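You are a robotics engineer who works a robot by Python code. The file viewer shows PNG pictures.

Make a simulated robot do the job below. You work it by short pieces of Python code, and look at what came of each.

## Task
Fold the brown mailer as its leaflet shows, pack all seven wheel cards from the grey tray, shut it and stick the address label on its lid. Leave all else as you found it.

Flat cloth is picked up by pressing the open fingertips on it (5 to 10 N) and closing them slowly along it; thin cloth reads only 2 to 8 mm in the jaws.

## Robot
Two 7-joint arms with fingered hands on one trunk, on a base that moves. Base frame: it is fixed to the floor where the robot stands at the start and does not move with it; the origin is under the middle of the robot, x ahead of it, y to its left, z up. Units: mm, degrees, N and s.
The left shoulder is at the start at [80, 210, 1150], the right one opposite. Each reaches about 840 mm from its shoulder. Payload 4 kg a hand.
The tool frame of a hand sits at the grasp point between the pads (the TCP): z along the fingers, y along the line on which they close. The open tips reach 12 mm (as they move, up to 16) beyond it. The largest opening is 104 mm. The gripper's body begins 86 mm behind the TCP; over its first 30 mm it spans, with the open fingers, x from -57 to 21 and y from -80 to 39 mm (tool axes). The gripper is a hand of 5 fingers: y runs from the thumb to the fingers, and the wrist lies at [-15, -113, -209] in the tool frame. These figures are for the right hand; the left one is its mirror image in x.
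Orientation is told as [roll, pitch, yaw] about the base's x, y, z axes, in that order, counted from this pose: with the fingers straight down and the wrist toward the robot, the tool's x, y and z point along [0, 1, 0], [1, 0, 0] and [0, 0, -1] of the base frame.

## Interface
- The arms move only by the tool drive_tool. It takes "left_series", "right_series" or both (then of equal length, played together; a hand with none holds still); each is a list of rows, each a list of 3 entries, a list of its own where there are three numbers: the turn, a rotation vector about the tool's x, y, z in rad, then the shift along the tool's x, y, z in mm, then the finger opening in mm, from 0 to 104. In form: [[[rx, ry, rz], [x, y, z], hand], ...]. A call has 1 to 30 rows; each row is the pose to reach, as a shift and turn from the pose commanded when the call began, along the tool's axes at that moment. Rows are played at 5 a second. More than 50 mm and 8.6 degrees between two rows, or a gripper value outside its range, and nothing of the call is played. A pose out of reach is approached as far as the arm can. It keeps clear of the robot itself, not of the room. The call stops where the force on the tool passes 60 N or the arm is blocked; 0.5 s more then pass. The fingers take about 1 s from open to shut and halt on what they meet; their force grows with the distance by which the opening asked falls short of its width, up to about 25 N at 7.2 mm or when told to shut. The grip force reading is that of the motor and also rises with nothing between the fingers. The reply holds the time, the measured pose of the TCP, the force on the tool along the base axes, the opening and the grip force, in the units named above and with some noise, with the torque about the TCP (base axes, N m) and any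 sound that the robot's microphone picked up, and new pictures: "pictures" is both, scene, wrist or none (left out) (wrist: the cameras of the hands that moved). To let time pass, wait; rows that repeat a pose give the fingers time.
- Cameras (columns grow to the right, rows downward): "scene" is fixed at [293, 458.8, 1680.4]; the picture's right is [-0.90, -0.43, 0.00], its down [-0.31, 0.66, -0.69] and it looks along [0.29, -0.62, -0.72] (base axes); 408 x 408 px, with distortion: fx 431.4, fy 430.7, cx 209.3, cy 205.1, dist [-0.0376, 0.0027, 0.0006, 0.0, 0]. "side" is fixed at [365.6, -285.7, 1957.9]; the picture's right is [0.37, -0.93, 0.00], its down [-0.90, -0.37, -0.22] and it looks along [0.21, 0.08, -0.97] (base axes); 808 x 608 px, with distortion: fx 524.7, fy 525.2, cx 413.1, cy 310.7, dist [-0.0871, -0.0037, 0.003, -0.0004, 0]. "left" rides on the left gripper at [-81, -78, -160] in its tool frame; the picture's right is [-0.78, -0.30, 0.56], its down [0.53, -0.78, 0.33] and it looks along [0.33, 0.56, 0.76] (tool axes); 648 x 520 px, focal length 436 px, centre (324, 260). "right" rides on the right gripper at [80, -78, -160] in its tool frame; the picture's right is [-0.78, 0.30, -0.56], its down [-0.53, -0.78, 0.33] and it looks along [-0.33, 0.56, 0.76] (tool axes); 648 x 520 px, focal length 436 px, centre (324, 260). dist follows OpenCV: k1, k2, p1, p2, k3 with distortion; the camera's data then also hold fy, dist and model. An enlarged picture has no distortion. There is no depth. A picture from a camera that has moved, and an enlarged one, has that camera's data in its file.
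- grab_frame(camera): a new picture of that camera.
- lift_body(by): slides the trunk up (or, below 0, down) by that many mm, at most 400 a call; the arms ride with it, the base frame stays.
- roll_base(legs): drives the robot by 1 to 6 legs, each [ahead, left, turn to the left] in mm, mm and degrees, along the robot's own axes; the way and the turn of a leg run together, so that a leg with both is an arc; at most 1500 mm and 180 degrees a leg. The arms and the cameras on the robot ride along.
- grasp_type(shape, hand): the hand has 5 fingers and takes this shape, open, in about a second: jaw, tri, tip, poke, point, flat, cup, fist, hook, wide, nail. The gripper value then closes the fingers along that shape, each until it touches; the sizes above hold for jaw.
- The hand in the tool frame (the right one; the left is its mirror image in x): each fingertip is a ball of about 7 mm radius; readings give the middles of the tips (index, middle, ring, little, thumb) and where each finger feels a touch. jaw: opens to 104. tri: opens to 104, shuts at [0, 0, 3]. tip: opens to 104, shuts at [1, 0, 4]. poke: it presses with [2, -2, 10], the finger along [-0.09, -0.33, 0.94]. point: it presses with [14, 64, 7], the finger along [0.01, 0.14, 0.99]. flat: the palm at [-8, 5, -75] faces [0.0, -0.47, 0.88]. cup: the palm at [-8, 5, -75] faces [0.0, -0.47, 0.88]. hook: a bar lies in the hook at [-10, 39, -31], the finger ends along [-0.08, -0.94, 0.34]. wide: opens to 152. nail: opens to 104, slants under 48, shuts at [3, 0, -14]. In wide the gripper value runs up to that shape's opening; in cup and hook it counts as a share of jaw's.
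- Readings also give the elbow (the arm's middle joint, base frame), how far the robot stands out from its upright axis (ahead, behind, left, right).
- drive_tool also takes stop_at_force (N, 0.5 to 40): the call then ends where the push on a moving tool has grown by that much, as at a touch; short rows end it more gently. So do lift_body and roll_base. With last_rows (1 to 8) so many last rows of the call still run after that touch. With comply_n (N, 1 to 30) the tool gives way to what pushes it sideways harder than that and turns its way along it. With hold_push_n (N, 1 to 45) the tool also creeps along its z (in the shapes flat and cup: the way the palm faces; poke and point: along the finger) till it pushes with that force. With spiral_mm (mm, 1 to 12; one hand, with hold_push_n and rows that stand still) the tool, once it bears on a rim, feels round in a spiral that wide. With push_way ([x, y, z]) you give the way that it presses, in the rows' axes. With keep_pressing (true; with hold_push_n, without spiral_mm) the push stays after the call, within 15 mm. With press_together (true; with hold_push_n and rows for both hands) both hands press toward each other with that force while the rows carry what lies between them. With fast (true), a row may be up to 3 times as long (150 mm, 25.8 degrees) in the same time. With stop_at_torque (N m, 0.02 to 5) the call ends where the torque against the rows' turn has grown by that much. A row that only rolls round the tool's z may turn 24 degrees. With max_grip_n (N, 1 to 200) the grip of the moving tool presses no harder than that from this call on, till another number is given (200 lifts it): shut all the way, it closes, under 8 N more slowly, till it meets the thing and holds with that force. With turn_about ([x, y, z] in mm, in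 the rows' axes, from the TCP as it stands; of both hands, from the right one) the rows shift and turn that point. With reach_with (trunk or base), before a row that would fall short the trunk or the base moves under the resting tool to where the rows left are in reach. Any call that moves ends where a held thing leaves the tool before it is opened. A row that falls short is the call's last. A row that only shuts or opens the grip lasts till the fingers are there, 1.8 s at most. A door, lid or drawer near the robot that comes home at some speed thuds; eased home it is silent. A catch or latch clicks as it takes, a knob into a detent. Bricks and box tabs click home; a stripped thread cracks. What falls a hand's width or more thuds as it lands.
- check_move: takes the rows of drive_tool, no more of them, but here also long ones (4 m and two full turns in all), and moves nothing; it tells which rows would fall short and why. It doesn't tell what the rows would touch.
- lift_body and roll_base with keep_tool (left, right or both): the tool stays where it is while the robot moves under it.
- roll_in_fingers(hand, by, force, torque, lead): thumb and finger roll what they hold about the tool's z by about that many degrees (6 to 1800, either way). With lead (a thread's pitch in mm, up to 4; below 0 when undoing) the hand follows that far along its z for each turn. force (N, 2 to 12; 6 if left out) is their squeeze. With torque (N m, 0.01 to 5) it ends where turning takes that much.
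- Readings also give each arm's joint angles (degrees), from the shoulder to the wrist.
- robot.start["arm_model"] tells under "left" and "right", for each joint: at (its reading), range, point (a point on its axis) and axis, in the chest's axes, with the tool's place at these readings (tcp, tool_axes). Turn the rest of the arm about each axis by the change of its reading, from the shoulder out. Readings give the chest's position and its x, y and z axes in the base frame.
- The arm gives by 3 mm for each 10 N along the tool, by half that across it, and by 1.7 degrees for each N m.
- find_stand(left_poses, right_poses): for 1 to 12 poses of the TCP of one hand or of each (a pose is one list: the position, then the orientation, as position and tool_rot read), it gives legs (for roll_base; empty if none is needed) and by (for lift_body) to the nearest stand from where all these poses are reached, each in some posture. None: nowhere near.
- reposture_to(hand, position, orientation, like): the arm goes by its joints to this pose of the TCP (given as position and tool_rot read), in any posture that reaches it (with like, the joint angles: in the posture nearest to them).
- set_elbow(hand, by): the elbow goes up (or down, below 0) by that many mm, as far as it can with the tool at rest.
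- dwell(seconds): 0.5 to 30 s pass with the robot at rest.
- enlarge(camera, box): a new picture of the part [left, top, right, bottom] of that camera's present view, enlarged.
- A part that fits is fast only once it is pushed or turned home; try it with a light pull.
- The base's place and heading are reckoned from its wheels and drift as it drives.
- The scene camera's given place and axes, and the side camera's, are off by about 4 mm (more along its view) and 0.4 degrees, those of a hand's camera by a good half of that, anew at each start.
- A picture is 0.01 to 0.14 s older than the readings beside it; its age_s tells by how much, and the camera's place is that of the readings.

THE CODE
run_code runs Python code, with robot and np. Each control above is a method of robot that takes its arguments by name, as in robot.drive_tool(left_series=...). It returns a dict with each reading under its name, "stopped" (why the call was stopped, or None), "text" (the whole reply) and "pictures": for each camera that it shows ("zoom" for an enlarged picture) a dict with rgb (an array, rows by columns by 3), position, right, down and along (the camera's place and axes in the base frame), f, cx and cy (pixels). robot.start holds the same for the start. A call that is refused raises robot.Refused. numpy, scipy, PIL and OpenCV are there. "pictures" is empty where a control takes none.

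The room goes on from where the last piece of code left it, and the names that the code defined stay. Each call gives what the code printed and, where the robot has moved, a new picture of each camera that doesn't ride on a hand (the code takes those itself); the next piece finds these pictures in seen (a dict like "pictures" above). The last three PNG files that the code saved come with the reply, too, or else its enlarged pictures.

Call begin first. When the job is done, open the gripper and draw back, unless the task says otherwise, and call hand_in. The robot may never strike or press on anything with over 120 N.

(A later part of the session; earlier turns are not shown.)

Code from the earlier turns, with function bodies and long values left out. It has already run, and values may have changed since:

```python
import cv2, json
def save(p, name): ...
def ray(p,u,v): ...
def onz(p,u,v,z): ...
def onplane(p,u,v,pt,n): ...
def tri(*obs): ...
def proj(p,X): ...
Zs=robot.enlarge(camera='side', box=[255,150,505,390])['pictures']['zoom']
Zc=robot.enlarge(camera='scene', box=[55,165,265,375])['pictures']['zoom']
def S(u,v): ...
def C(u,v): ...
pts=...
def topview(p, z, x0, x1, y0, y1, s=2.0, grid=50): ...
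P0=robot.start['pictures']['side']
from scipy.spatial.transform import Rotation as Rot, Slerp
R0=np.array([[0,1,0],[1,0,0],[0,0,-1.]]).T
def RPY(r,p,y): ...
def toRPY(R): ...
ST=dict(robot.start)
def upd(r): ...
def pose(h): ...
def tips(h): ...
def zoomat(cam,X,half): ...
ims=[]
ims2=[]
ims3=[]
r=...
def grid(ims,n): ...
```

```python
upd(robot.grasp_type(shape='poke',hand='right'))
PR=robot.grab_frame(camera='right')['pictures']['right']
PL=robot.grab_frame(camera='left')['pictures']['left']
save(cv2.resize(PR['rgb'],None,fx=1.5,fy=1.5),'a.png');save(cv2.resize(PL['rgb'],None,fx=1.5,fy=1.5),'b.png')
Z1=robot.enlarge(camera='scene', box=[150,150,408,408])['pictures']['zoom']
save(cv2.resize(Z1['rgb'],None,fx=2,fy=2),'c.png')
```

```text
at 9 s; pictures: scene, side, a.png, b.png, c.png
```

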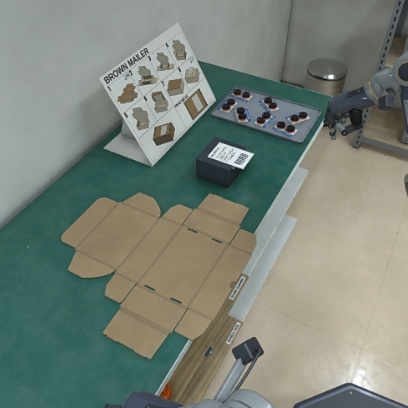

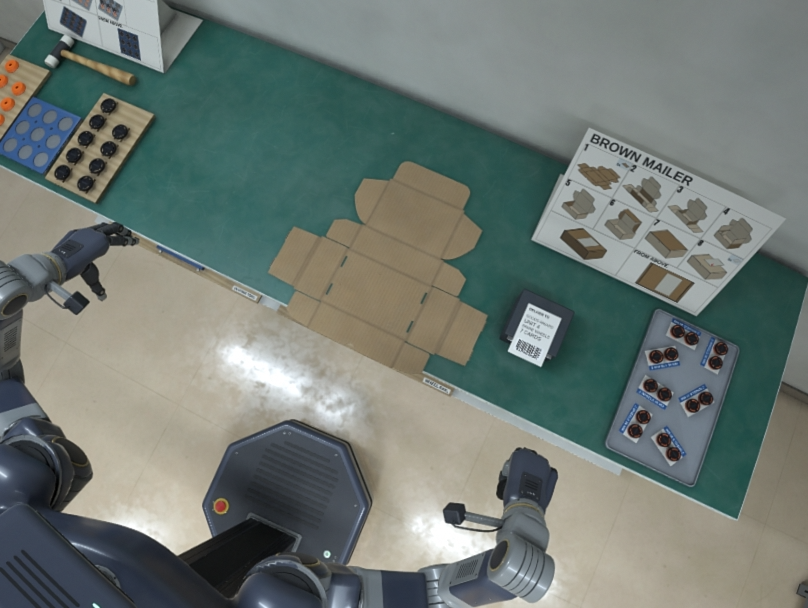

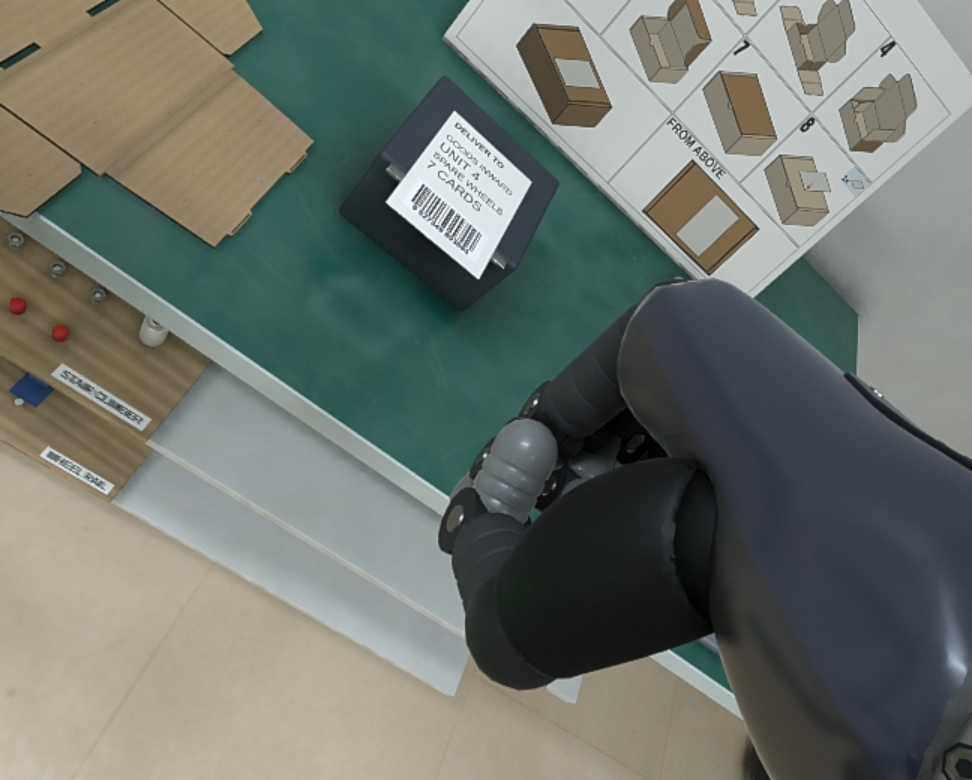

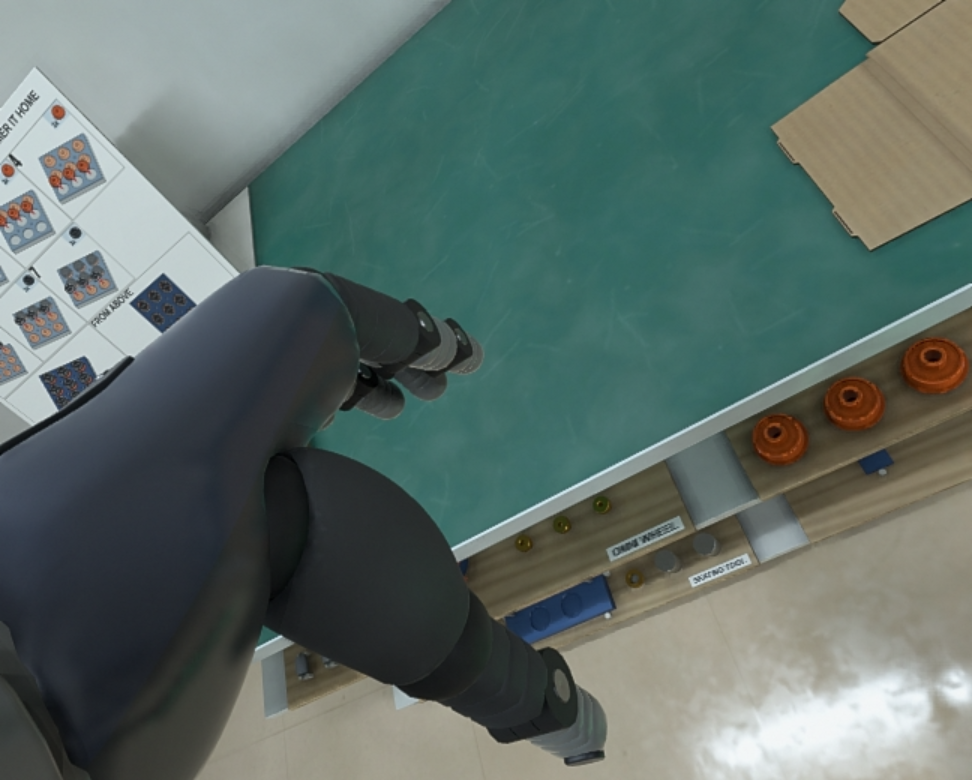

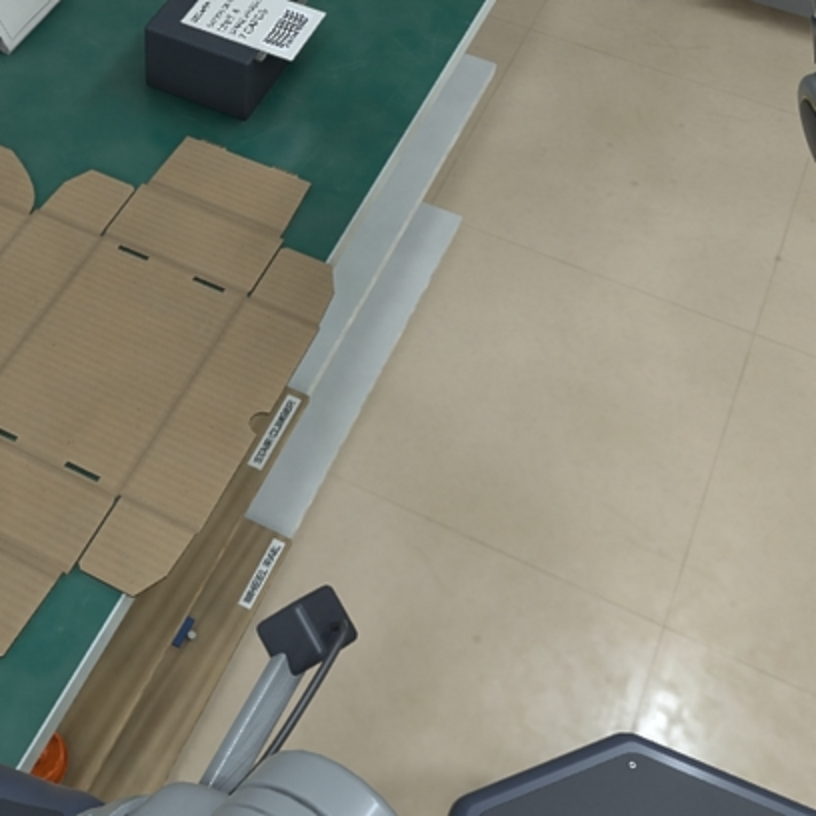

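```python
print(tri((Z1,309/2,397/2),(PR,147/1.5,442/1.5)))
print(tri((Z1,291/2,540/2),(PR,112/1.5,501/1.5)))
print(tri((Z1,628/2,735/2),(P0,346,442)))
print(tri((Z1,454/2,805/2),(P0,293,420)))
AM=robot.start['arm_model']
def chest():
    return np.array(ST['chest position'],float),np.array(ST['chest axes'],float).T
def fk_c(h,q,full=False):
    m=AM[h];T=np.eye(4);pts=[];axs=[]
    for i in range(7):
        a=np.array(m['axis'][i],float);a/=np.linalg.norm(a);p=np.array(m['point'][i],float)
        pts.append(T[:3,:3]@p+T[:3,3]);axs.append(T[:3,:3]@a)
        R=Rot.from_rotvec(a*np.radians(q[i]-m['at'][i])).as_matrix()
        Ti=np.eye(4);Ti[:3,:3]=R;Ti[:3,3]=p-R@p;T=T@Ti
    P=T[:3,:3]@np.array(m['tcp'])+T[:3,3];R=T[:3,:3]@np.array(m['tool_axes']).T
    return (P,R,np.array(pts),np.array(axs)) if full else (P,R)
def ik(h,p,R,q0=None,ch=None,iters=80,margin=2):
    cp,cR=ch or chest()
    pc=cR.T@(np.array(p)-cp);Rc=cR.T@R
    q=np.array(ST[h+'_joint angles'] if q0 is None else q0,float);rg=np.array(AM[h]['range'])
    lo,hi=rg[:,0]+margin,rg[:,1]-margin;mid=(lo+hi)/2
    for it in range(iters):
        P,RR,pts,axs=fk_c(h,q,True)
        e=np.r_[pc-P,200*Rot.from_matrix(Rc@RR.T).as_rotvec()]
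        if np.linalg.norm(e)<.3: break
        J=np.vstack([np.cross(axs,P-pts).T,200*axs.T])
        free=np.ones(7,bool)
        for k in range(3):
            Jf=J*free;dq=np.degrees(Jf.T@np.linalg.solve(Jf@Jf.T+100*np.eye(6),e))
            bad=((q>=hi)&(dq>0))|((q<=lo)&(dq<0))
            if not bad.any():break
            free&=~bad
        dq*=min(1,10/max(1e-9,np.abs(dq).max()));q=np.clip(q+dq,lo,hi)
    return q,np.linalg.norm(e),pts@cR.T+cp
for h in('left','right'):
    P,R,pts,axs=fk_c(h,ST[h+'_joint angles'],True);print(P,(pts-P)@R)
```

```text
(array([ 529.4, -368.3,  425.6]), [3.1, 3.1])
(array([ 531.4, -368.2,  101.6]), [2.7, 2.7])
(array([ 203.6, -120.2,  493.9]), [65.7, 65.7])
(array([264.6,  21.6, 535.5]), [5.7, 5.7])
[425.2 335.  -97.5] [[-124.1 -347.2 -168.6]
 [-124.1 -347.3  -98.6]
 [ -44.3 -318.8  -68.4]
 [ 142.3 -267.4   15.5]
 [  90.6 -226.2  -56.9]
 [  15.  -113.4 -209.2]
 [  15.   -71.3 -153.3]]
[ 364.2 -464.2 -127.1] [[ 254.6 -286.3 -197.2]
 [ 254.5 -286.3 -127.2]
 [ 182.6 -269.8  -75.5]
 [  23.2 -241.9   59.9]
 [  23.  -205.1  -30.9]
 [ -15.  -113.5 -209.2]
 [ -15.   -71.3 -153.3]]
at 9 s; pictures: none, as the robot has not moved
```

```python
def stand(x,y,hd,z): return np.array([x,y,z],float),Rot.from_euler('z',hd,degrees=True).as_matrix()
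def bestik(h,p,R,ch,n=6):
    rng=np.random.default_rng(0);best=None;rg=np.array(AM[h]['range'])
    for k in range(n):
        q0=np.array(AM[h]['at'])+(rng.normal(0,25,7) if k else 0)
        q,e,pts=ik(h,p,R,np.clip(q0,rg[:,0],rg[:,1]),ch,iters=50)
        m=min((q-rg[:,0]).min(),(rg[:,1]-q).min())
        sc=m if e<1 else -e
        if best is None or sc>best[0]: best=(sc,q,pts)
    return best
tests=[([617,-92,810],(0,0,0)),([617,-120,810],(0,0,87)),([617,-20,810],(0,0,87)),([617,-200,870],(0,0,87)),([617,-360,810],(0,0,87)),([617,-200,870],(0,0,-90)),([617,-200,870],(0,0,-45)),
([430,-150,800],(0,-10,30)),([950,-150,810],(0,0,30)),([950,-150,810],(0,0,87)),([850,-280,810],(0,0,87)),([760,-150,1000],(0,-30,80)),([720,-150,860],(0,0,120)),([617,-150,860],(0,40,0))]
for x,z in[(60,1200),(120,1150),(120,1250),(180,1200),(180,1300)]:
    ch=stand(x,-60,-3.5,z)
    print(x,z,[int(bestik('right',p,RPY(*o),ch,3)[0]) for p,o in tests])
```

```text
60 1200 [44, 43, 37, 31, 27, 4, 14, 31, -126, -177, -111, -16, -51, 22]
120 1150 [29, 36, 44, 25, 20, 3, 2, 15, -67, -125, -64, 31, -8, 12]
120 1250 [45, 46, 51, 34, 29, 3, 15, 18, -93, -146, -82, 25, -21, 22]
180 1200 [33, 39, 47, 26, 21, 3, 2, 2, -33, -93, -34, 35, 20, 12]
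180 1300 [29, 50, 59, 36, 32, 2, 19, 10, -64, -118, -58, 39, 10, 23]
at 9 s; pictures: none, as the robot has not moved
```

```python
r=upd(robot.lift_body(by=70)); print(r['stopped'])
r=upd(robot.roll_base(legs=[[165,-62,-3.5]])); print(r['text'])
def mkrows(h,way,op):
    p0,Rc=pose(h);rows=[]
    for i,(p,R) in enumerate(way):
        o=op[i] if isinstance(op,(list,np.ndarray)) else op
        rows.append([[float(x) for x in Rot.from_matrix(Rc.T@R).as_rotvec()],[float(x) for x in Rc.T@(np.array(p)-p0)],float(o)])
    return rows
OP={'left':104,'right':0}
def nsteps(a,b,step,dstep):
    return max(1,int(np.ceil(max(np.linalg.norm(np.array(b[0])-a[0])/step,np.degrees(Rot.from_matrix(a[1].T@b[1]).magnitude())/dstep))))
def interp(a,b,n):
    rv=Rot.from_matrix(a[1].T@b[1]).as_rotvec()
    return [(np.array(a[0])+(np.array(b[0])-a[0])*t,a[1]@Rot.from_rotvec(rv*t).as_matrix()) for t in np.arange(1,n+1)/n]
def brief(h):
    p,R=pose(h)
    extra={k:v for k,v in ST.items() if k.startswith(h) and ('touch' in k or 'feel' in k)}
    return f"{h}: p{p} rpy{toRPY(R)} F{np.array(ST[h+'_contact_force'])} T{ST[h+'_wrist_torque']} w{ST[h+'_gripper_width']} g{ST[h+'_finger_force']} {extra if extra else ''}"
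STDK=None
def extras(r):
    out=[]
    for l in r['text'].split('\n'):
        k=l.split(':')[0]
        if k in robot.start or l.startswith('at '): continue
        out.append(l)
    return out
def drive(ways,op=None,quiet=False,**kw):
    # ways: {hand:[(p,R),...]} absolute poses, one per row
    op=op or {}
    n=max(len(w) for w in ways.values());r=None
    for i in range(0,n,30):
        args={}
        for h,w in ways.items():
            w=(list(w)+[w[-1]]*(n-len(w)))[i:i+30];o=op.get(h,OP[h])
            if isinstance(o,(list,np.ndarray)): o=(list(o)+[o[-1]]*(n-len(o)))[i:i+30]
            args[h+'_series']=mkrows(h,w,o)
            OP[h]=o[-1] if isinstance(o,list) else o
        for k in [k for k in ST if 'touch' in k or 'feel' in k]: del ST[k]
        r=upd(robot.drive_tool(**args,**kw))
        if r['stopped']: break
    if not quiet or r['stopped']:
        for h in ways: print(brief(h),'err',round(float(np.linalg.norm(pose(h)[0]-ways[h][-1][0])),1))
        ex=extras(r)
        if ex or r['stopped']: print('   ',r['stopped'],ex)
    return r
def path(h,targets,step=30,dstep=7):
    a=pose(h);w=[]
    for b in targets:
        b=(np.array(b[0],float),b[1]);w+=interp(a,b,nsteps(a,b,step,dstep));a=b
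    return w
def go(h,*targets,step=30,dstep=7,op=None,**kw):
    return drive({h:path(h,targets,step,dstep)},{h:op} if op is not None else None,**kw)
def check(h,*targets):
    w=[(np.array(p,float),R) for p,R in targets]
    return robot.check_move(**{h+'_series':mkrows(h,w,OP[h])})['text']
def grip(h,o,n=2,**kw): return drive({h:[pose(h)]*n},{h:o},**kw)
def shape(h,s):
    r=upd(robot.grasp_type(shape=s,hand=h));OP[h]=r[h+'_gripper_width'] if s in('jaw','tri','tip','nail','wide') else 0
    OP[h]=min(OP[h],104) if s!='wide' else OP[h]
    if r['stopped']: print(r['stopped'])
def cam(h): return robot.grab_frame(camera=h)['pictures'][h]
```

```text
None
time: 12.3
left_position: [613.2, 239.8, 1121.0]
left_tool_rot: [0.2, 0.1, -3.6]
left_contact_force: [-0.5, 0.3, 0.0]
left_wrist_torque: [0.03, -0.03, -0.01]
left_gripper_width: 103.7
left_finger_force: 0.2
left_shape: jaw
left_fingertips: [[-5.5, 57.9, 3.2], [10.6, 58.4, 4.3], [27.8, 59.6, 0.0], [43.2, 56.9, -18.3], [-0.4, -60.0, 1.9]]
left_joint angles: [70.5, 70.3, -44.8, 113.9, 66.5, -105.3, 22.5]
left_elbow: [351.6, 399.3, 1106.2]
right_position: [501.4, -554.1, 1091.5]
right_tool_rot: [0.1, 0.1, -3.6]
right_contact_force: [-0.3, 0.8, 1.3]
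right_wrist_torque: [0.0, 0.01, 0.01]
right_gripper_width: 0.0
right_finger_force: 0.2
right_shape: poke
right_fingertips: [[3.1, 0.1, 2.7], [-9.6, -3.4, -47.8], [-24.7, -6.2, -55.1], [-36.4, -9.0, -61.1], [5.6, -3.2, -40.4]]
right_joint angles: [77.2, 55.0, -24.4, 105.7, 58.8, -115.3, -11.9]
right_elbow: [260.9, -515.3, 1034.5]
trunk travel left (down, up): [-595.0, 245.0]
robot x, y, heading: [164.7, -67.9, -3.6]
stands out: [505.0, 270.0, 549.0, 527.0]
chest position: [166.5, -67.3, 1220.2]
chest axes: [[0.998, -0.0624, -0.0019], [0.0624, 0.998, 0.0003], [0.0019, -0.0004, 1.0]]
at 12 s; pictures: scene, side
```

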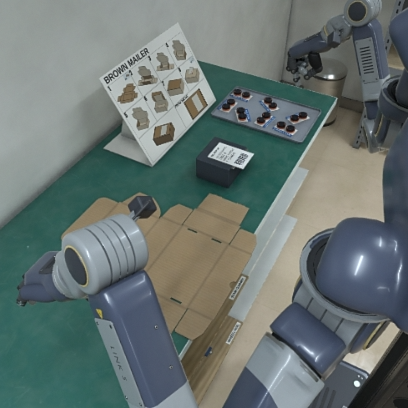

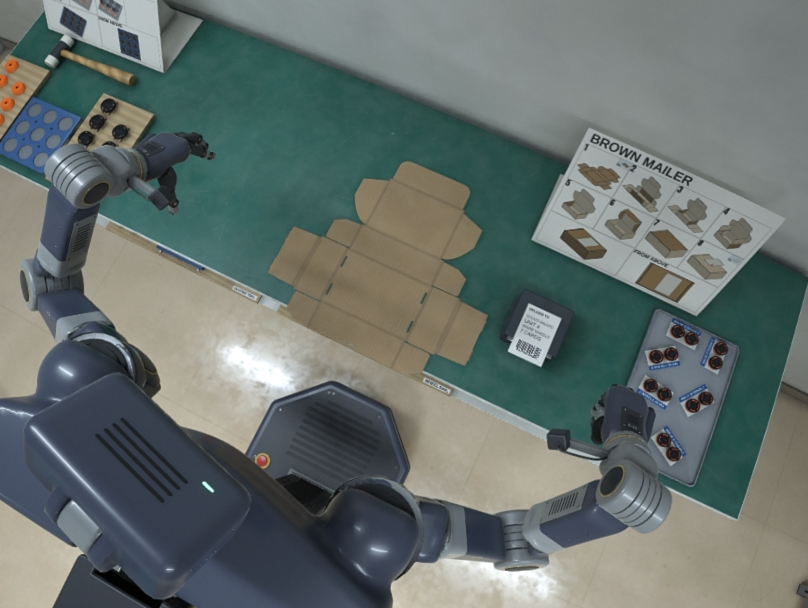

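```python
print(check('right',([560,-330,1120],RPY(80,0,20))))
r=go('right',([560,-330,1120],RPY(80,0,20)))
def planeview(p,org,ex,ey,xr,yr,s=3.0,grid=20,marks=()):
    W=int((xr[1]-xr[0])*s);H=int((yr[1]-yr[0])*s)
    A,B=np.meshgrid(xr[0]+(np.arange(W)+.5)/s,yr[0]+(np.arange(H)+.5)/s)
    X=np.array(org)+A.reshape(-1,1)*np.array(ex)+B.reshape(-1,1)*np.array(ey)
    uv=proj(p,X).astype(np.float32)
    im=cv2.remap(np.ascontiguousarray(p['rgb']),uv[:,0].reshape(H,W),uv[:,1].reshape(H,W),cv2.INTER_CUBIC)
    ov=im.copy()
    if grid:
        for x in np.arange(np.ceil(xr[0]/grid)*grid,xr[1],grid):
            c=int((x-xr[0])*s);cv2.line(ov,(c,0),(c,H),(255,255,0),1)
            for I in(im,ov):cv2.putText(I,str(int(x)),(c+2,11),0,.4,(255,255,255),1)
        for y in np.arange(np.ceil(yr[0]/grid)*grid,yr[1],grid):
            c=int((y-yr[0])*s);cv2.line(ov,(0,c),(W,c),(255,255,0),1)
            for I in(im,ov):cv2.putText(I,str(int(y)),(2,c-2),0,.4,(255,255,255),1)
    im=cv2.addWeighted(im,.75,ov,.25,0)
    for a,b in marks: cv2.circle(im,(int((a-xr[0])*s),int((b-yr[0])*s)),int(7*s),(255,0,0),1)
    return im
def profile(h='right'):
    p,R=pose(h);Z=zoomat('side',p+R@[0,0,-70],85)
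    return planeview(Z,p+R@[5,0,0],R[:,1],R[:,2],(-100,115),(-170,30),s=2.4,marks=[(t[1],t[2]) for t in ST[h+'_fingertips']])
ims=[]
for sh,o in [('poke',None),('point',None),('flat',None),('jaw',104),('jaw',40),('jaw',0),('tip',60),('tip',20),('tip',0),('nail',40),('nail',20),('nail',0)]:
    if ST['right_shape']!=sh: shape('right',sh)
    if o is not None: grip('right',o,n=6,quiet=True)
    print(sh,o,ST['right_fingertips']);ims.append(profile())
save(grid(ims[:6],3),'a.png');save(grid(ims[6:],3),'b.png')
```

```text
every row is in reach
right fingertips at the last pose, as now bent (base frame): [[558.0, -326.0, 1123.0], [572.0, -376.0, 1120.0], [573.0, -387.0, 1106.0], [574.0, -395.0, 1095.0], [570.0, -368.0, 1134.0]]
right: p[ 560.1 -329.7 1121.1] rpy[79.6  0.2 19.9] F[-0.2  0.4 -0.2] T[0.03, -0.01, 0.03] w0.0 g0.0  err 1.1
    None ["right joints allow a turn about the tool's z of: [110.0, -80.0]"]
poke None [[3.1, 0.1, 2.7], [-9.6, -3.4, -47.8], [-24.7, -6.2, -55.1], [-36.4, -9.0, -61.1], [5.6, -3.2, -40.4]]
point None [[14.2, 63.1, -0.3], [-10.5, -7.6, -55.2], [-25.2, -10.3, -56.8], [-37.9, -11.1, -60.8], [18.9, 33.9, -26.8]]
flat None [[12.1, 92.7, -20.5], [-11.0, 99.0, -12.3], [-31.7, 88.2, -15.0], [-55.1, 67.2, -28.7], [41.8, 56.4, -47.2]]
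jaw 104 [[5.9, 58.4, 3.2], [-11.1, 59.7, 2.5], [-27.2, 59.8, -0.4], [-43.5, 56.7, -19.8], [-0.5, -60.1, 0.5]]
jaw 40 [[6.8, 26.6, 4.2], [-10.7, 26.9, 3.3], [-27.6, 28.0, -0.1], [-41.9, 29.9, -11.9], [1.3, -27.8, 3.1]]
jaw 0 [[6.1, 3.3, 4.4], [-9.9, 1.3, 3.0], [-26.5, 4.4, -0.3], [-43.5, 6.2, -12.0], [-1.0, -1.2, 0.7]]
tip 60 [[0.4, 36.4, 3.9], [-8.8, -4.1, -47.1], [-25.5, -7.5, -55.1], [-36.0, -8.2, -61.2], [0.3, -38.6, 3.3]]
tip 20 [[0.0, 16.3, 4.4], [-8.8, -4.1, -47.1], [-25.5, -7.5, -55.1], [-36.0, -8.2, -61.2], [0.8, -18.2, 3.2]]
tip 0 [[2.2, 2.8, 3.8], [-8.5, -2.8, -56.0], [-25.1, -6.0, -64.1], [-37.0, -5.7, -68.7], [-2.3, -4.2, 2.5]]
nail 40 [[2.2, 26.4, -12.7], [-8.9, -3.9, -47.2], [-24.5, -6.6, -54.9], [-36.7, -6.8, -62.3], [2.7, -27.3, -15.1]]
nail 20 [[2.5, 16.9, -12.9], [-8.9, -3.9, -47.2], [-24.5, -6.6, -54.9], [-36.7, -6.8, -62.3], [2.0, -18.2, -15.9]]
nail 0 [[4.2, 2.5, -14.0], [-8.1, -4.0, -56.3], [-25.0, -7.3, -63.4], [-35.9, -6.4, -68.9], [1.8, -6.4, -15.1]]
at 41 s; pictures: scene, side, a.png, b.png
```

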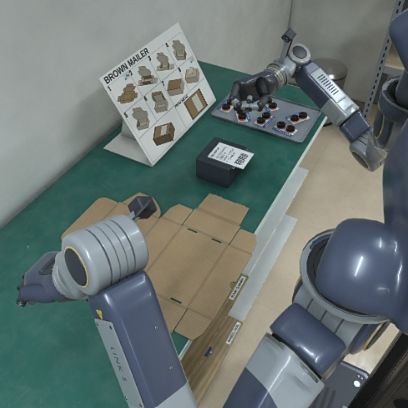

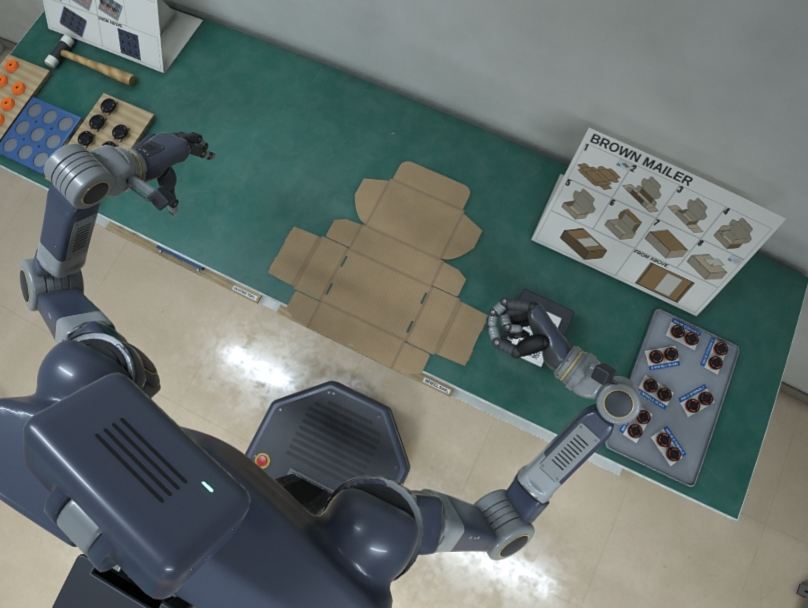

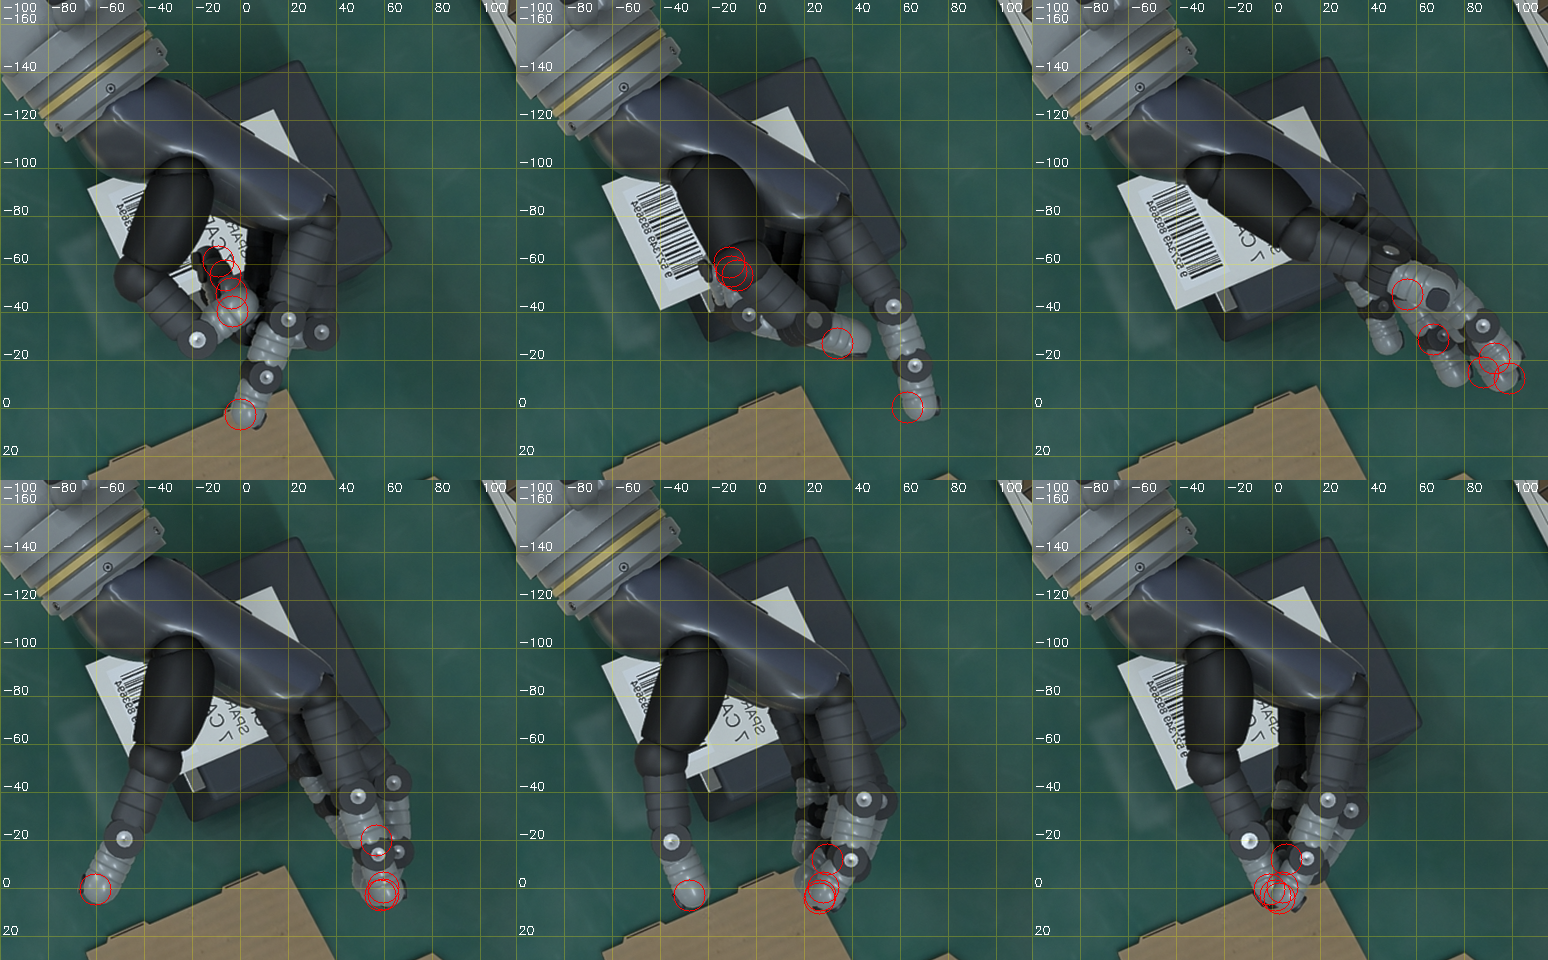

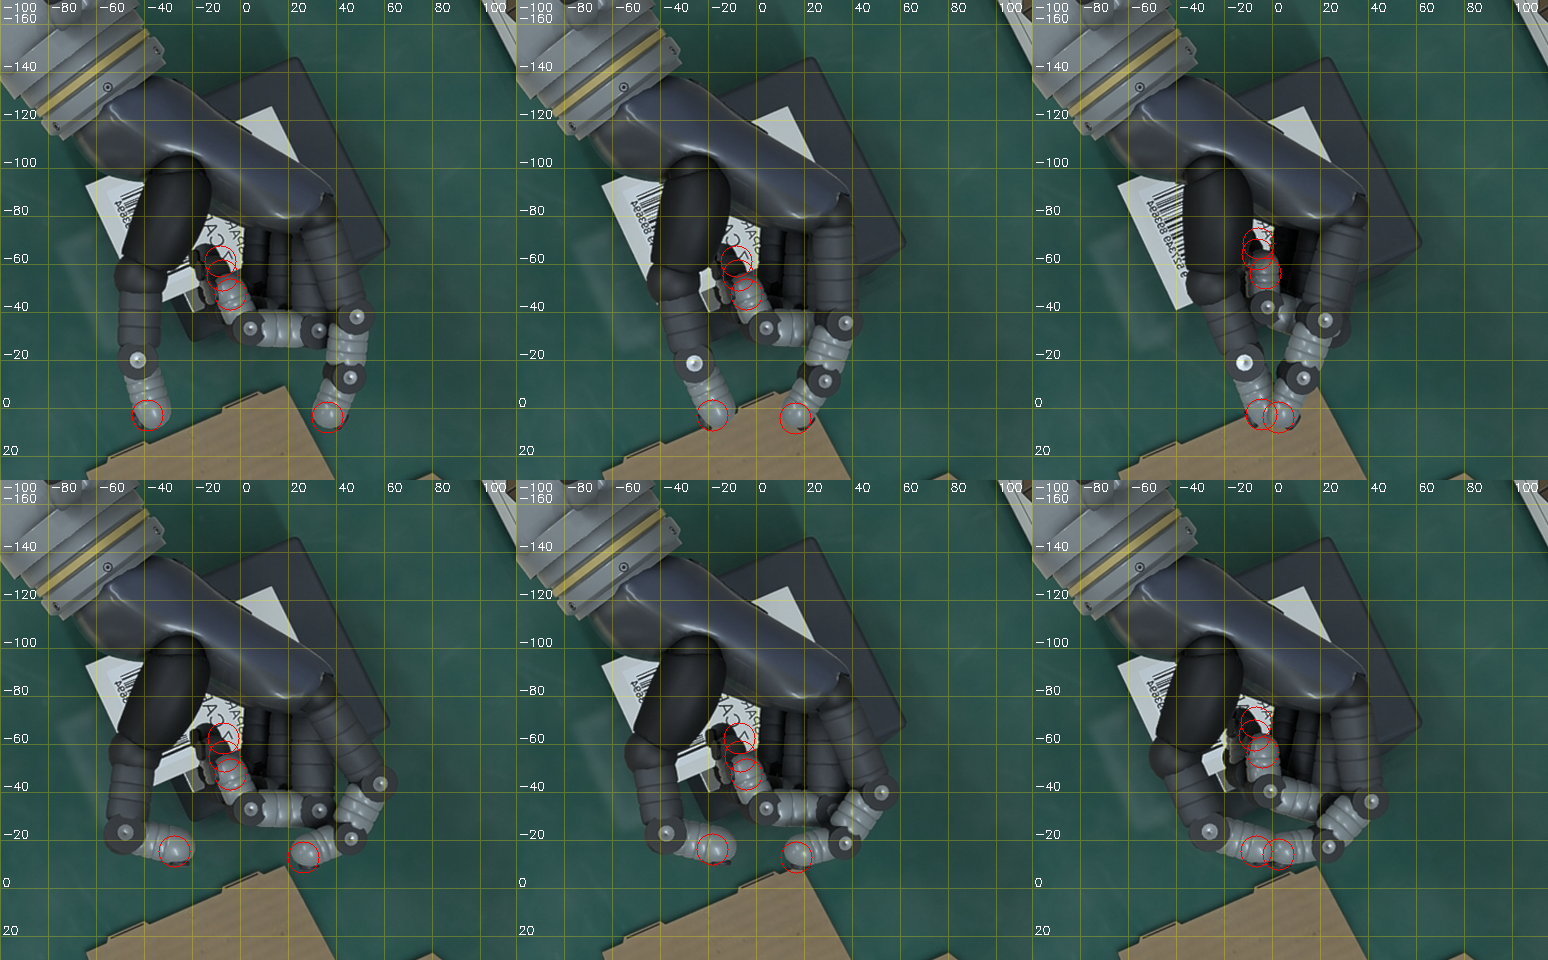

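```python
BOX={'o':np.array([616.5,-92.3,800.]),'yaw':-3.4}
def BR(): return Rot.from_euler('z',BOX['yaw'],degrees=True).as_matrix()
def B(u,v,z): return BOX['o']+BR()@np.array([u,v,z],float)
def toB(p): return (np.array(p)-BOX['o'])@BR()
def BO(r,p,y): return BR()@RPY(r,p,y)
def at(h,pt,R,off):  # pose so that tool point off (right-hand coords) is at pt
    off=np.array(off,float)*([1,1,1] if h=='right' else [-1,1,1])
    return (np.array(pt)-R@off,R)
POINT=[14.2,64,-0.3];POKE=[3,1,3]
shape('right','point')
go('right',([520,-380,1000],BO(0,-10,35)))
for o in [(0,-35,35),(0,-35,50),(0,-25,20),(0,-35,0)]:
    print(o,check('right',at('right',B(-150,-50,40),BO(*o),POINT),at('right',B(-135,-50,-15),BO(*o),POINT)))
print(check('left',(B(0,20,120),BO(0,0,-90)),(B(0,20,10),BO(0,0,-90))))
go('left',(B(0,20,110),BO(0,0,-90)))
print(ST['left_elbow'],ST['left_joint angles'])
PL=cam('left');save(PL,'a.png')
```

```text
right: p[ 519.6 -379.6 1000.9] rpy[  0.2 -10.2  31.5] F[0.1 0.6 0.2] T[-0.02, 0.04, -0.02] w0.0 g0.1  err 1.1
    None ["right joints allow a turn about the tool's z of: [80.0, -180.0]"]
(0, -35, 35) every row is in reach
right fingertips at the last pose, as now bent (base frame): [[478.0, -135.0, 783.0], [414.0, -203.0, 789.0], [417.0, -219.0, 792.0], [421.0, -230.0, 796.0], [440.0, -154.0, 786.0]]
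(0, -35, 50) every row is in reach
right fingertips at the last pose, as now bent (base frame): [[478.0, -136.0, 783.0], [434.0, -218.0, 789.0], [441.0, -232.0, 792.0], [448.0, -242.0, 796.0], [447.0, -163.0, 786.0]]
(0, -25, 20) right hand would fall short: row 1 (row 1: the arm would meet the robot's body; short by 26.0 mm and 2.0 degrees; another posture of the arm reaches the last pose; with reach_with the robot looks for a place from which the rows are in reach)
right fingertips at the last pose, as now bent (base frame): [[478.0, -135.0, 783.0], [401.0, -184.0, 805.0], [400.0, -199.0, 809.0], [402.0, -211.0, 812.0], [438.0, -143.0, 794.0]]
(0, -35, 0) right hand would fall short: row 1, 2 (row 1: the arm would meet the robot's body; short by 115.0 mm and 15.0 degrees; another posture of the arm reaches the last pose; with reach_with the robot looks for a place from which the rows are in reach)
right fingertips at the last pose, as now bent (base frame): [[478.0, -135.0, 783.0], [386.0, -154.0, 789.0], [380.0, -169.0, 792.0], [377.0, -181.0, 796.0], [436.0, -129.0, 787.0]]
every row is in reach
left fingertips at the last pose, as now bent (base frame): [[608.0, -132.0, 810.0], [624.0, -134.0, 809.0], [641.0, -136.0, 813.0], [657.0, -134.0, 832.0], [620.0, -15.0, 811.0]]
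left: p[617.  -73.4 911.3] rpy[  0.2  -0.5 -93.5] F[ 0.  -0.1  0. ] T[0.01, 0.03, -0.01] w103.8 g0.0  err 1.8
    None ["left joints allow a turn about the tool's z of: [140.0, -120.0]"]
[456.4, 266.5, 1037.9] [31.6, 53.7, -70.6, 87.7, 77.7, -77.2, -44.9]
at 49 s; pictures: scene, side, a.png
```

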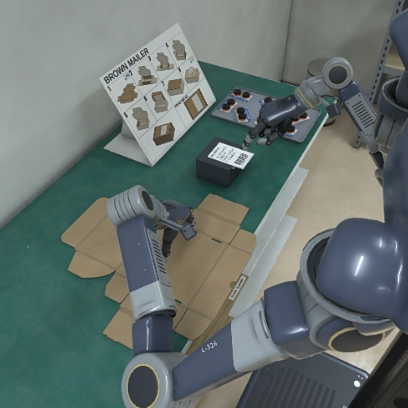

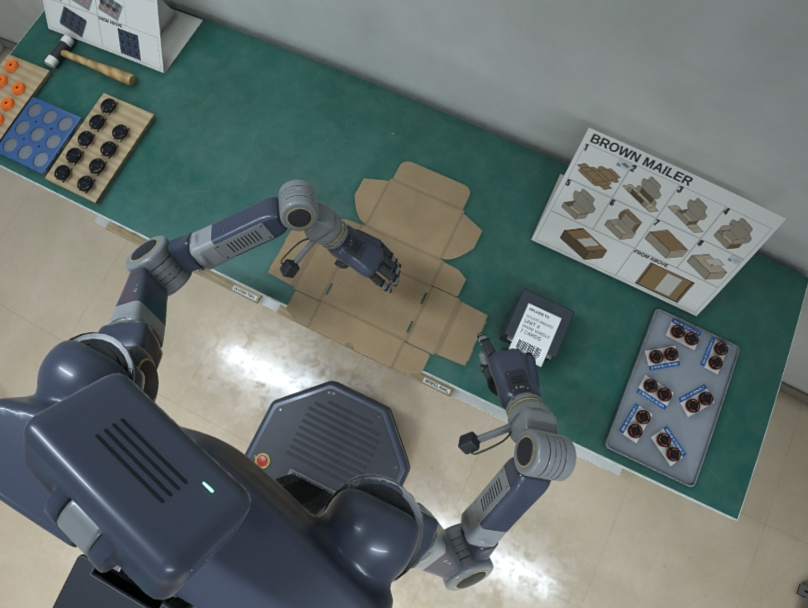

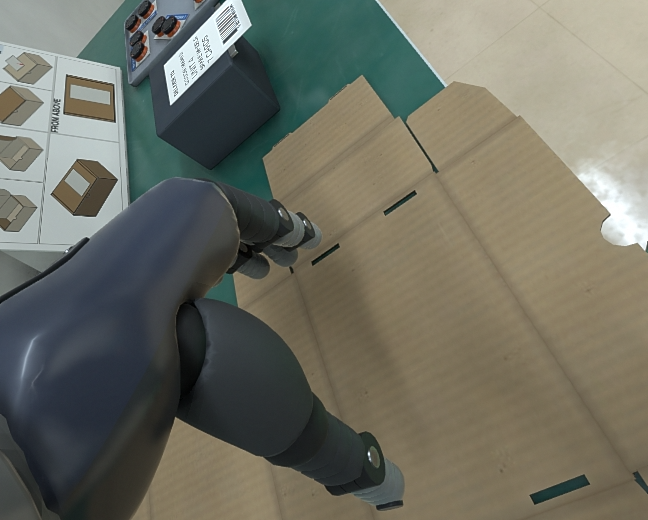

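```python
go('left',(B(0,10,25),BO(0,0,-90)),quiet=True)
r=go('left',(B(0,10,0),BO(0,0,-90)),step=2,stop_at_force=2)
print(tips('left'))
ex,ey=-BR()[:,1],-BR()[:,0]
save(planeview(Zs,BOX['o'],ex,ey,(-270,270),(-350,150),s=2.4,grid=20),'a.png')
PL=cam('left')
save(planeview(PL,BOX['o'],ex,ey,(-130,270),(-120,150),s=3,grid=20),'b.png')
```

```text
left: p[616.5 -83.3 815.4] rpy[ -0.3   0.  -93.4] F[-0.2  0.6  0.4] T[-0.01, 0.03, 0.01] w103.8 g0.1  err 15.4
    stopped in row 9 (left hand): the force on the tool changed by as much as was asked; the commanded pose now lies on the row's line, as far along as the tool got ["left joints allow a turn about the tool's z of: [130.0, -150.0]", "stopped in row 9 (left hand): the force on the tool changed by as much as was asked; the commanded pose now lies on the row's line, as far along as the tool got"]
[[ 607.6 -140.8  812.2]
 [ 623.6 -142.2  811. ]
 [ 640.7 -144.4  815.3]
 [ 656.3 -142.7  833.5]
 [ 619.6  -23.4  813.5]]
at 53 s; pictures: scene, side, a.png, b.png
```

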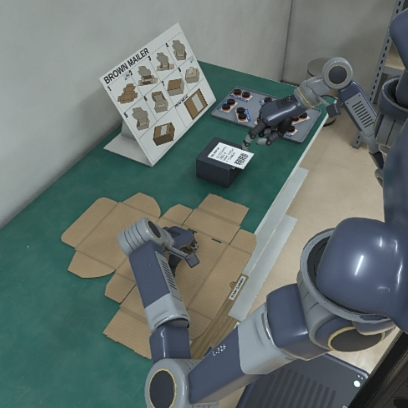

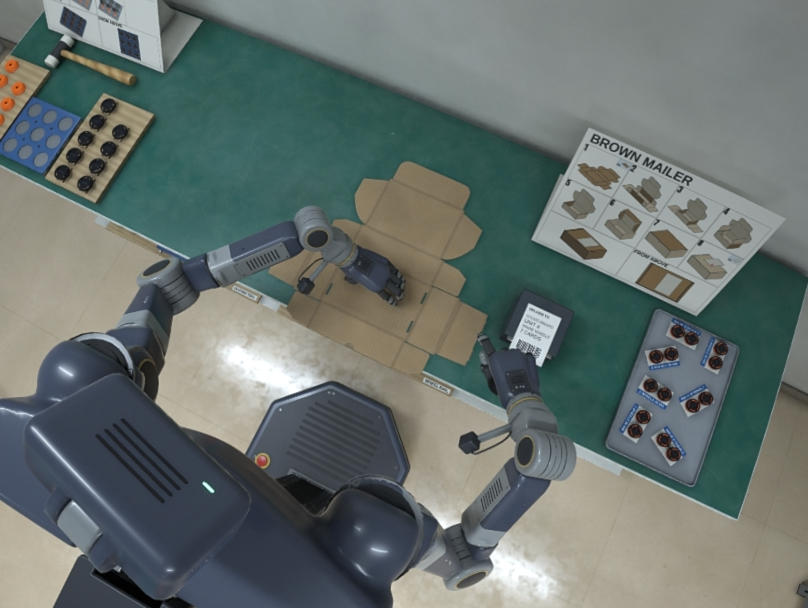

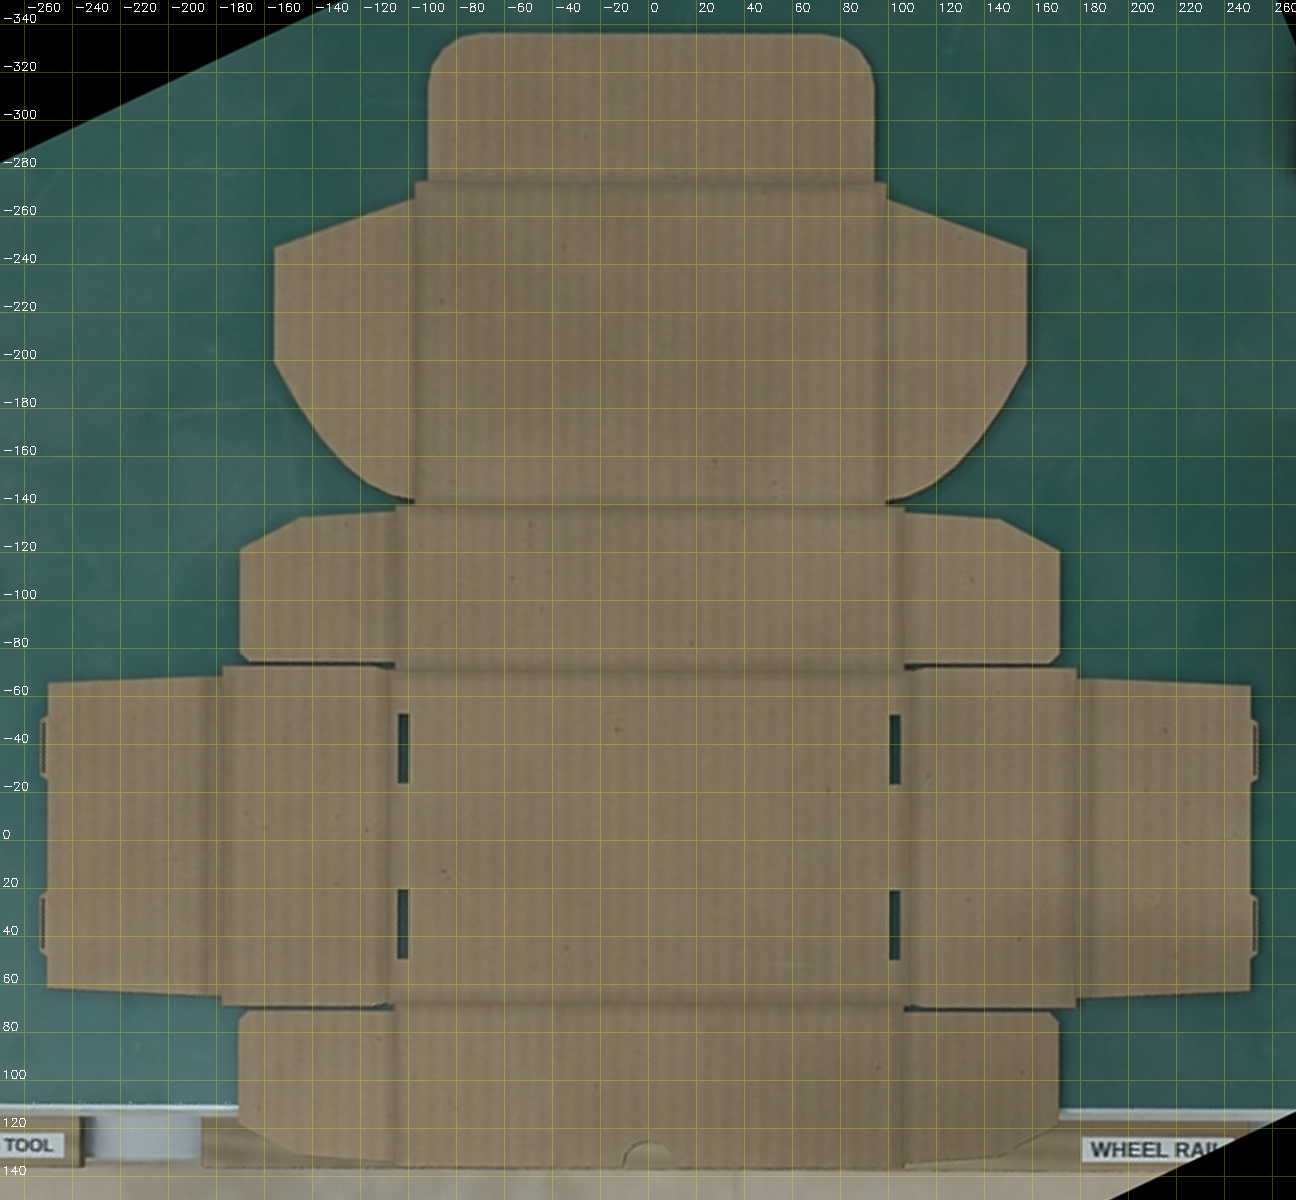

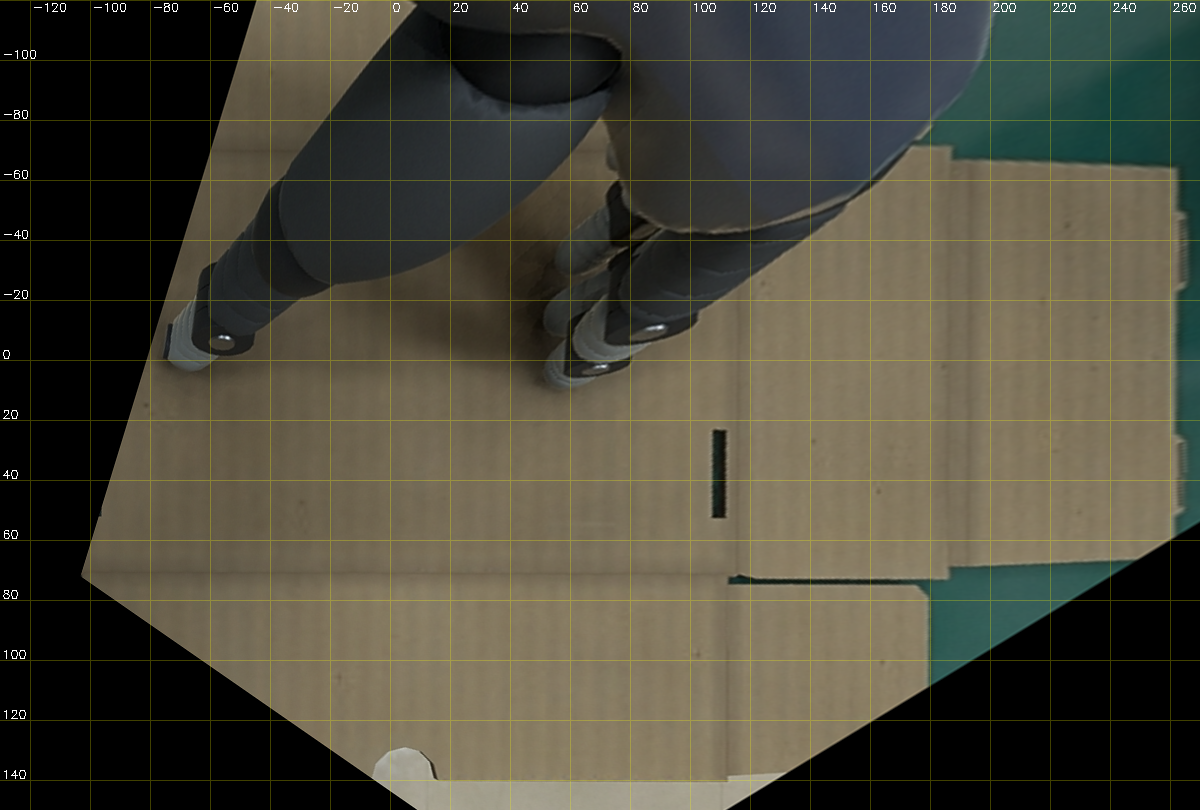

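```python
BOX['o']=np.array([616.5,-95.,803.])
def hold(h,n=12,rows=5,**kw):
    return drive({h:[pose(h)]*rows},hold_push_n=n,keep_pressing=True,**kw)
r=hold('left',12); print(toB(tips('left')))
Rf=BO(0,-35,38)
go('right',at('right',B(-175,-45,70),Rf,POINT),at('right',B(-165,-45,-14),Rf,POINT))
print(toB(tips('right')),ST['right_elbow'],ST['right_joint angles'])
save(cam('right'),'a.png');save(cam('left'),'b.png')
```

```text
left: p[617.1 -84.3 813.4] rpy[  0.2  -1.4 -93.4] F[-0.8  2.8 13.9] T[-0.74, -0.04, -0.04] w103.8 g0.1 {'left_touch': [None, [8.6, 61.6, 12.4], None, None, [-0.4, -60.5, 7.9]]} err 2.3
    None ['left_mean force: [-1.01, 1.82, 9.87]', 'left_still pressing with: 12', 'left_touch: [-, [8.6, 61.6, 12.4], -, -, [-0.4, -60.5, 7.9]]', 'right_mean force: [0.02, -0.12, 0.06]', "left joints allow a turn about the tool's z of: [130.0, -160.0]"]
[[ -5.5 -47.2   8.6]
 [ 10.6 -47.8   7.6]
 [ 27.8 -48.9  12. ]
 [ 43.1 -45.7  30.2]
 [ -0.   70.8   6.4]]
right: p[ 415.2 -171.2  751. ] rpy[ -0.2 -34.8  34.7] F[-0.2  0.3  0.3] T[0.0, 0.0, -0.02] w0.0 g0.0  err 1.5
    None ['left_still pressing with: 12', 'left_touch: [-, [9.3, 61.9, 10.3], -, -, [0.6, -57.3, 8.1]]', "right joints allow a turn about the tool's z of: [60.0, 0.0]"]
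[[-164.1  -45.   -15.5]
 [-220.2 -119.    -9. ]
 [-216.9 -134.8   -5.3]
 [-210.2 -146.2   -2.4]
 [-199.4  -68.3  -12. ]] [164.6, -67.6, 1021.7] [69.6, -45.0, -2.3, 98.6, 64.6, -90.7, -128.9]
at 58 s; pictures: scene, side, a.png, b.png
```

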